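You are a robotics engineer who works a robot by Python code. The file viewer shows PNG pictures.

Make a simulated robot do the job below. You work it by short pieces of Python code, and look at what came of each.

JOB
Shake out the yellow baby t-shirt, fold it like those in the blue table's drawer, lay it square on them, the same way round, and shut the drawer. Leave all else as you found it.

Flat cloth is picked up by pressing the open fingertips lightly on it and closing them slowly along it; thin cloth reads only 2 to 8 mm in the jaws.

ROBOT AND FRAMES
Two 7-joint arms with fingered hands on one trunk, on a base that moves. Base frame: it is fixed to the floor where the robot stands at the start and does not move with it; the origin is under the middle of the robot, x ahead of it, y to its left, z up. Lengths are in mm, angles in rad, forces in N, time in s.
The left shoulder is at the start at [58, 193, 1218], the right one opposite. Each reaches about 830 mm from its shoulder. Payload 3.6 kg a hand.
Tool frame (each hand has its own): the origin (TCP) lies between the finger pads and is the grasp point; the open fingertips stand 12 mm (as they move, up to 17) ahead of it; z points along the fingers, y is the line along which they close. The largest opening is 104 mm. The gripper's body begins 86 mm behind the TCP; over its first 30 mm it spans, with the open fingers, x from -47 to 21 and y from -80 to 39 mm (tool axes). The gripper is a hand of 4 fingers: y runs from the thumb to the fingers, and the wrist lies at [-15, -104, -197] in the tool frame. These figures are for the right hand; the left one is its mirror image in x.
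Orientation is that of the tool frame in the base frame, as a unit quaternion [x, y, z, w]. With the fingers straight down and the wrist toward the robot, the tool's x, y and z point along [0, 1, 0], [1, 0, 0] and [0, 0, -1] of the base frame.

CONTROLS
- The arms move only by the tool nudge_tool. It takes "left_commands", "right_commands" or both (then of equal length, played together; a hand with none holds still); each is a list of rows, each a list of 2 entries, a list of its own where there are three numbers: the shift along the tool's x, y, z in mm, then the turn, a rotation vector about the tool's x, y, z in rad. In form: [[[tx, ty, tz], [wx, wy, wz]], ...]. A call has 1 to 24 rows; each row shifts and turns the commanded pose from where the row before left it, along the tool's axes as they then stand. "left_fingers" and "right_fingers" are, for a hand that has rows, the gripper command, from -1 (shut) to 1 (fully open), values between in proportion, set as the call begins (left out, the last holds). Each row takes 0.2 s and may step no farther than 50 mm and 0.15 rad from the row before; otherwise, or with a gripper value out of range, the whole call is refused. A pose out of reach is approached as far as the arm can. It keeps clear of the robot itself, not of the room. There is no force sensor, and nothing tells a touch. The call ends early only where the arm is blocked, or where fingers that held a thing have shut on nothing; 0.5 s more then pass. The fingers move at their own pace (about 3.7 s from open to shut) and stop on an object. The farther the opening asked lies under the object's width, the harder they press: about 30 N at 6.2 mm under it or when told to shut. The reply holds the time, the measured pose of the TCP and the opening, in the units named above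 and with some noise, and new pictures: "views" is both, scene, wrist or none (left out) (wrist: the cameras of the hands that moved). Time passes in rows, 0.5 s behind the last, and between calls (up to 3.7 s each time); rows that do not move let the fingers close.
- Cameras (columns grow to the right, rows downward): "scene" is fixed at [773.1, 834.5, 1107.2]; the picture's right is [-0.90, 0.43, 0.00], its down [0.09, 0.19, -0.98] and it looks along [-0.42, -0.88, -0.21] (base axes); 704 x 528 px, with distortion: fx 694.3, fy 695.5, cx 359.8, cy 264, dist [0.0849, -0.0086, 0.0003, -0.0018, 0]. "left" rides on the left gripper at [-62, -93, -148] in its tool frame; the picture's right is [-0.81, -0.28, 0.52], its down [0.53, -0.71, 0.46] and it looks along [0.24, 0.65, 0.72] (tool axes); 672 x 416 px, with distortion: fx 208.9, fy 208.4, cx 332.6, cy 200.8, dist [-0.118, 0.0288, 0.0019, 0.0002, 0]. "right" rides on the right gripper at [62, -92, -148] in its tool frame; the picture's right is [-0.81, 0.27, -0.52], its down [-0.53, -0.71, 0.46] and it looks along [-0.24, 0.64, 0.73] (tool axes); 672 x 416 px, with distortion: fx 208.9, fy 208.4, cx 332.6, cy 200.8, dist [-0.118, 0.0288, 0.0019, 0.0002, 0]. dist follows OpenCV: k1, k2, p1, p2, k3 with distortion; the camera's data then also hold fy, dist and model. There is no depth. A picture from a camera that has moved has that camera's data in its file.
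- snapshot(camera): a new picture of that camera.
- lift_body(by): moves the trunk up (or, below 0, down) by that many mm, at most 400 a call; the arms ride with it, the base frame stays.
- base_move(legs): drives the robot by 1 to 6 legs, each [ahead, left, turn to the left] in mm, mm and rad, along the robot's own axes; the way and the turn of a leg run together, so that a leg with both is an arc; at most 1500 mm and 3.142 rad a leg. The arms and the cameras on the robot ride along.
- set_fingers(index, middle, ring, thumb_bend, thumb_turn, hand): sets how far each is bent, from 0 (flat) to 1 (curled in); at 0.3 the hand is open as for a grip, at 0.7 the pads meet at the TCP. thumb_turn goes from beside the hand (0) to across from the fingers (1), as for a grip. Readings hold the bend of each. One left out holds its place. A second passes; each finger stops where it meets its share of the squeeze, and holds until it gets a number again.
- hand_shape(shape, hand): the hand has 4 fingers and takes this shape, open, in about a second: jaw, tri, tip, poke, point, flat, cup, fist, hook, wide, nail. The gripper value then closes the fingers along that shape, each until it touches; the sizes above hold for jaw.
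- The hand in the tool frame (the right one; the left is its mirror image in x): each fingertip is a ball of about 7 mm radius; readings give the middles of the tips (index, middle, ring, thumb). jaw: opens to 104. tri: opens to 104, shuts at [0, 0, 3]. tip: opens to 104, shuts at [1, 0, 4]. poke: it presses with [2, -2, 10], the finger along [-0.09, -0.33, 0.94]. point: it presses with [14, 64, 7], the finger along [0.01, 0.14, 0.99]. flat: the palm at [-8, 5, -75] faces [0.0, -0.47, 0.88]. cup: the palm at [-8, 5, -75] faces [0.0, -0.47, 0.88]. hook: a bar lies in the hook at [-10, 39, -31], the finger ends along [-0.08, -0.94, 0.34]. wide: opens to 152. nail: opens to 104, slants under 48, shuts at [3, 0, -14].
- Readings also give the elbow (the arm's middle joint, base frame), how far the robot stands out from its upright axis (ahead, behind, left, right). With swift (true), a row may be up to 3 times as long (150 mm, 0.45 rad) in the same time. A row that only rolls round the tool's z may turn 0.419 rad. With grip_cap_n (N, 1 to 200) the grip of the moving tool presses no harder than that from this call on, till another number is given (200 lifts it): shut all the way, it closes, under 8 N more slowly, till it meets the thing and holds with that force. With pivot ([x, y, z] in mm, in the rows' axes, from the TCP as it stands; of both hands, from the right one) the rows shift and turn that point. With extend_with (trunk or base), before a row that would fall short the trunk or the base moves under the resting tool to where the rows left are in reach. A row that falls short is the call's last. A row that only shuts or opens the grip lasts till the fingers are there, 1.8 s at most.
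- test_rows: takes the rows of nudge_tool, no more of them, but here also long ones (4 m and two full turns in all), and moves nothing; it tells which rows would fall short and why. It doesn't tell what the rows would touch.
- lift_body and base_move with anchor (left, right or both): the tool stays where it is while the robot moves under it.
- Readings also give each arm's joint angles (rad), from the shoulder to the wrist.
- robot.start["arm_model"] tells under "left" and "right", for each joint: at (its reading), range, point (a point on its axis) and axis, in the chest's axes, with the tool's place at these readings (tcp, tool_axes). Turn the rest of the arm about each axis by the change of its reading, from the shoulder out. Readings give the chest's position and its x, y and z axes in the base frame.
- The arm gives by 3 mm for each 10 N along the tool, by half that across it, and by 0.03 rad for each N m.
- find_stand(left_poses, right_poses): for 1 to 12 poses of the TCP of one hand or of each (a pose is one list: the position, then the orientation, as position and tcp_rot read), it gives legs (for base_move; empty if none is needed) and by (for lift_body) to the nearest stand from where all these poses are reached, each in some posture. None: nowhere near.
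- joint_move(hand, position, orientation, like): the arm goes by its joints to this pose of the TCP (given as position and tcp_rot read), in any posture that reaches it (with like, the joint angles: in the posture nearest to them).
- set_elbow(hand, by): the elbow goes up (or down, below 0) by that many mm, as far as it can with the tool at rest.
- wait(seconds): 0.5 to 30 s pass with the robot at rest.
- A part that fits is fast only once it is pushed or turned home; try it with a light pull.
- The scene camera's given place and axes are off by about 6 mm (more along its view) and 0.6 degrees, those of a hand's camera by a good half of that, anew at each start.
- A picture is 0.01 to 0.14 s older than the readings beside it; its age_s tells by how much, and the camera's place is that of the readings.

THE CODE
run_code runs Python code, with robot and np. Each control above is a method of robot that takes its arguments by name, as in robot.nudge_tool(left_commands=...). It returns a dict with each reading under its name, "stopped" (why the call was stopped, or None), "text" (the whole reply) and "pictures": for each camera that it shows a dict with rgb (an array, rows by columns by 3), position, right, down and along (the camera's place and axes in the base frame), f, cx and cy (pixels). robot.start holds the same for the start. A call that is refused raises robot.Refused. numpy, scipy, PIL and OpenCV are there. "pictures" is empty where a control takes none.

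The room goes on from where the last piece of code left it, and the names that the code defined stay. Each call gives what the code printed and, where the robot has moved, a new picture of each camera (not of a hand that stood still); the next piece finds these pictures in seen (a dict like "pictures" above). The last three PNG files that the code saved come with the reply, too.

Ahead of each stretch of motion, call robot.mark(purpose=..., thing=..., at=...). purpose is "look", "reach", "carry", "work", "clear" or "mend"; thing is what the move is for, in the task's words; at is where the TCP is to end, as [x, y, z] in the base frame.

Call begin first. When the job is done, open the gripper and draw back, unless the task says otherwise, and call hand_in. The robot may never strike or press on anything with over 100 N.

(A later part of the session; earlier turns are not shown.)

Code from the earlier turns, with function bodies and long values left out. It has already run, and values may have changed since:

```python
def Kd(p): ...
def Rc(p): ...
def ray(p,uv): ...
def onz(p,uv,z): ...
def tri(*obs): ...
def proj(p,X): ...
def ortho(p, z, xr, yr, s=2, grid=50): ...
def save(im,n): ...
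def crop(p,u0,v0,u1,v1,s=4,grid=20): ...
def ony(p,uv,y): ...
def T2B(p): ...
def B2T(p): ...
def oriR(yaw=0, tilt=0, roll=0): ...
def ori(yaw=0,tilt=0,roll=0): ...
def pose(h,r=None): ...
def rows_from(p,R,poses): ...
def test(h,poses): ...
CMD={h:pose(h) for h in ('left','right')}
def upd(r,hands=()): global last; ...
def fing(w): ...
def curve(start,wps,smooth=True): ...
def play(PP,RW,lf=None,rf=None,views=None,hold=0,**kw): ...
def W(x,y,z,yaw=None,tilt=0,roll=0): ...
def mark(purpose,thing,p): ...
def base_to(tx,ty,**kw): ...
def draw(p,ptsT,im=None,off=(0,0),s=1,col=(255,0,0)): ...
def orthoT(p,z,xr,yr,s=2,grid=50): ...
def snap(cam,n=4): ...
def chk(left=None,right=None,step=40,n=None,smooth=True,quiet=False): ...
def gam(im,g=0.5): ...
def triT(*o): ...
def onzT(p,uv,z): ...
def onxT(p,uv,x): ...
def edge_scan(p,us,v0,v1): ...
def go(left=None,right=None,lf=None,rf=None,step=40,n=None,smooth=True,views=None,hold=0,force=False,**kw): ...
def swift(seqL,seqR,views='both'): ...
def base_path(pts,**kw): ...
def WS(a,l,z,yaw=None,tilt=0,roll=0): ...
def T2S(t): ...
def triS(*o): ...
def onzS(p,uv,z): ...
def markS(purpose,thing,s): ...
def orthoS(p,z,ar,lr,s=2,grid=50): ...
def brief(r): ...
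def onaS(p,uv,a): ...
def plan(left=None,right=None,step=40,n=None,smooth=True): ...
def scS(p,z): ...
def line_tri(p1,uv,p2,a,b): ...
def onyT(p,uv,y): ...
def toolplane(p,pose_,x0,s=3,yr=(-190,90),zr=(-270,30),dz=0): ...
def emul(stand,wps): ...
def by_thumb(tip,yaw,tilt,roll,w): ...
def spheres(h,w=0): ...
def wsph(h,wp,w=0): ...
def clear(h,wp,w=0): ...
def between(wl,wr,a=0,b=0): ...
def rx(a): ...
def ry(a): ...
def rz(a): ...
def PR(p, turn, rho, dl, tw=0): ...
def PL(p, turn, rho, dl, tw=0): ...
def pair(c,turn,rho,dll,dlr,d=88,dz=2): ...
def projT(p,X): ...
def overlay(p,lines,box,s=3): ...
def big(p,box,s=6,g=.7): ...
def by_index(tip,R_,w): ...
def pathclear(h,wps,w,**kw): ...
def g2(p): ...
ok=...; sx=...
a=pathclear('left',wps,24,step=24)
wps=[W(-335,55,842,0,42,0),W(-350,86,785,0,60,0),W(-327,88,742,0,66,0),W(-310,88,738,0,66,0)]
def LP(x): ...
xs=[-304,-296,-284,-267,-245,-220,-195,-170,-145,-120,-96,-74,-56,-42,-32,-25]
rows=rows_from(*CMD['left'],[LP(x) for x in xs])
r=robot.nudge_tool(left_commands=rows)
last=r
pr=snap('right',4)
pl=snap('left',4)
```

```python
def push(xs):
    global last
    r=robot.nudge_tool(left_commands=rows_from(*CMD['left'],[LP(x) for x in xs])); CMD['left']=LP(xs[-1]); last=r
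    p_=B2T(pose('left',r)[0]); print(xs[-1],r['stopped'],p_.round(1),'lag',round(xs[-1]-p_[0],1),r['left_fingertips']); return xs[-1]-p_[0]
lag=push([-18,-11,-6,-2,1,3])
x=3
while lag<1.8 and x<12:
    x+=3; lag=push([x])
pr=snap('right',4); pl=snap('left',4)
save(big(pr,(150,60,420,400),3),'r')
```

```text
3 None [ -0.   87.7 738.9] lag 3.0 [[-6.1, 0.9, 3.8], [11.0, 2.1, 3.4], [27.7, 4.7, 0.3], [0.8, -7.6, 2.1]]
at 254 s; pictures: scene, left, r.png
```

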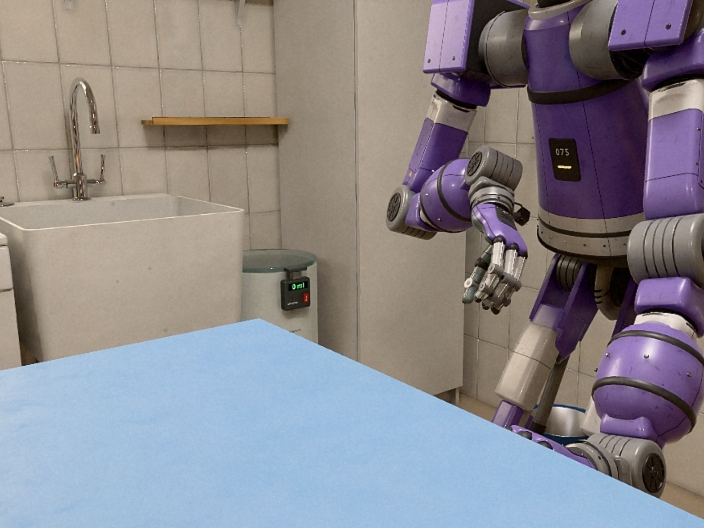

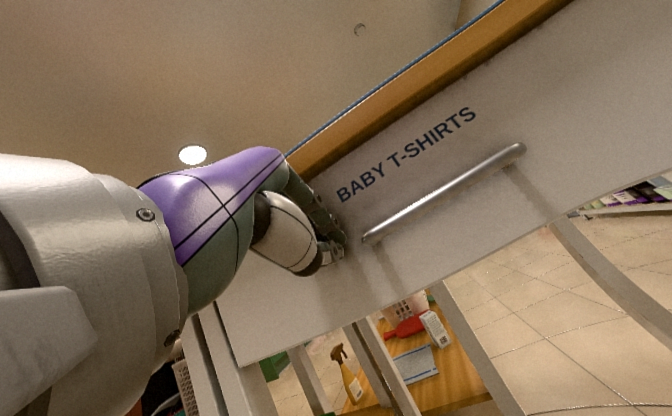

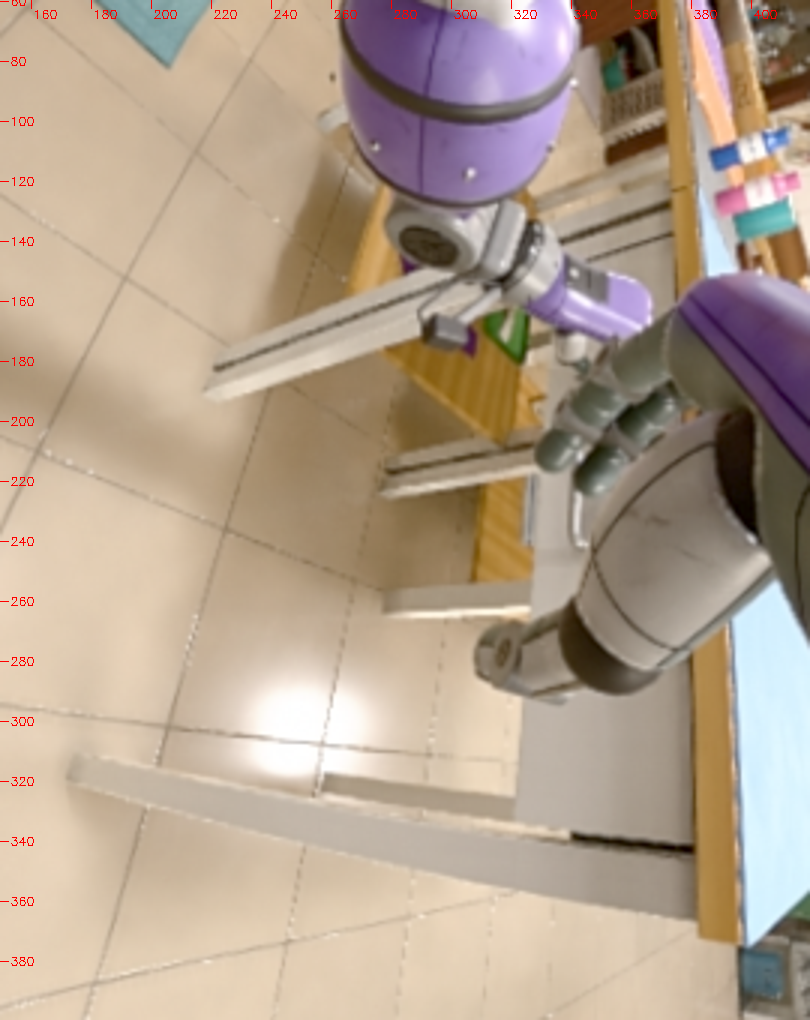

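```python
L=[W(-45,88,740,0,66,0),W(-120,86,765,0,58,0),W(-200,80,810,0,45,0)]
mark('clear','drawer',(-200,80,810))
r=go(left=L,lf=80,step=18)
pr=snap('right',6); pl=snap('left',6); ps=snap('scene',2)
H=[([(-17,-62,724),(-17,54,724)],(255,0,0)),([(12,-250,801),(12,250,801)],(0,255,0))]
save(overlay(pl,H,(280,100,672,416),3),'l'); save(overlay(pr,H,(280,140,440,390),4),'r')
print(r['left_grip_width'],r['right_grip_width'])
```

```text
t=257.6 stopped=None
 left: T[-200.2   79.7  809.8] S[ 79.7 405.2 809.8] cmdS[ 80. 405. 810.] w=79.6 rot.err=0.005 elbowT[-685.   74.  974.]
 right: T[-274.2 -162.2  850.2] S[-162.2  479.2  850.2] cmdS[-162.1  479.3  850.4] w=53.8 rot.err=0.000 elbowT[-461. -514.  924.]
79.6 53.8
at 258 s; pictures: scene, left, l.png, r.png
```

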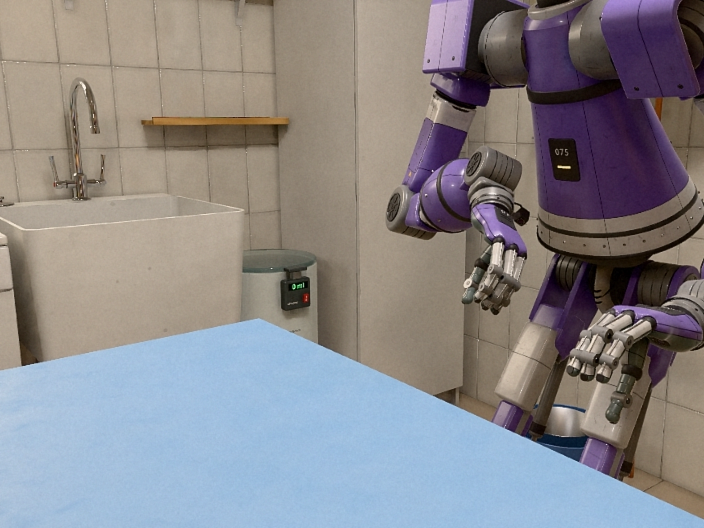

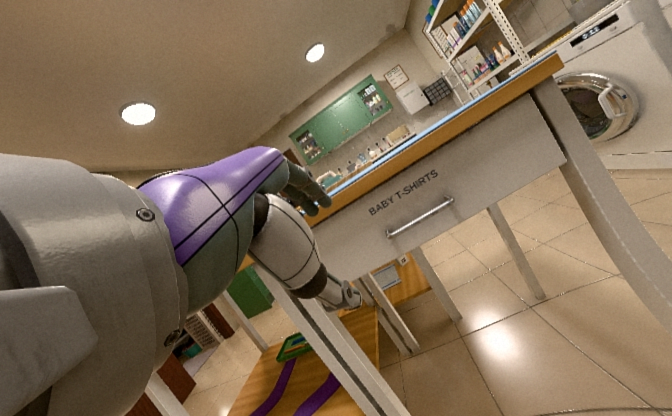

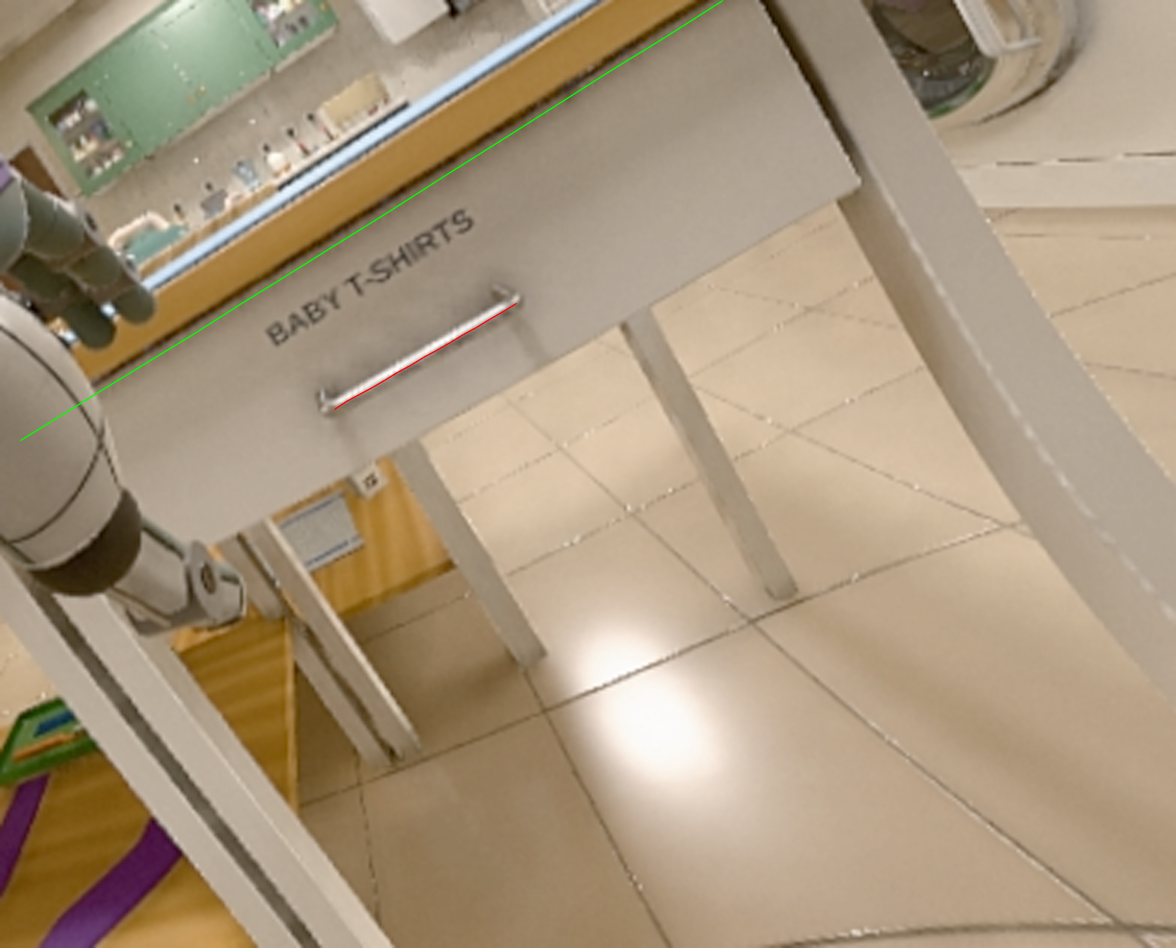

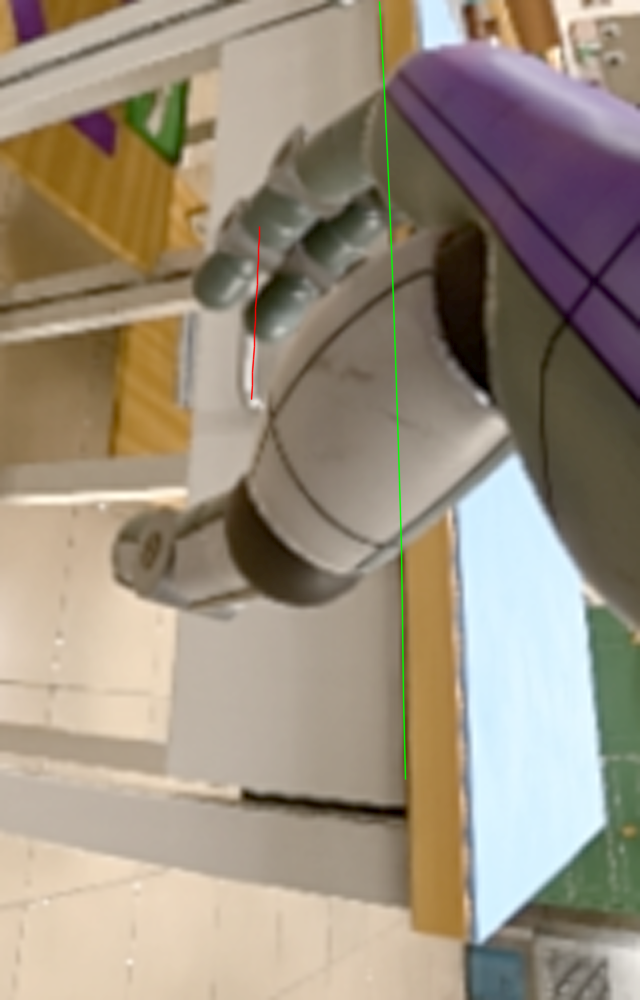

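Request:
hand_in()

```text
Handed in.
```

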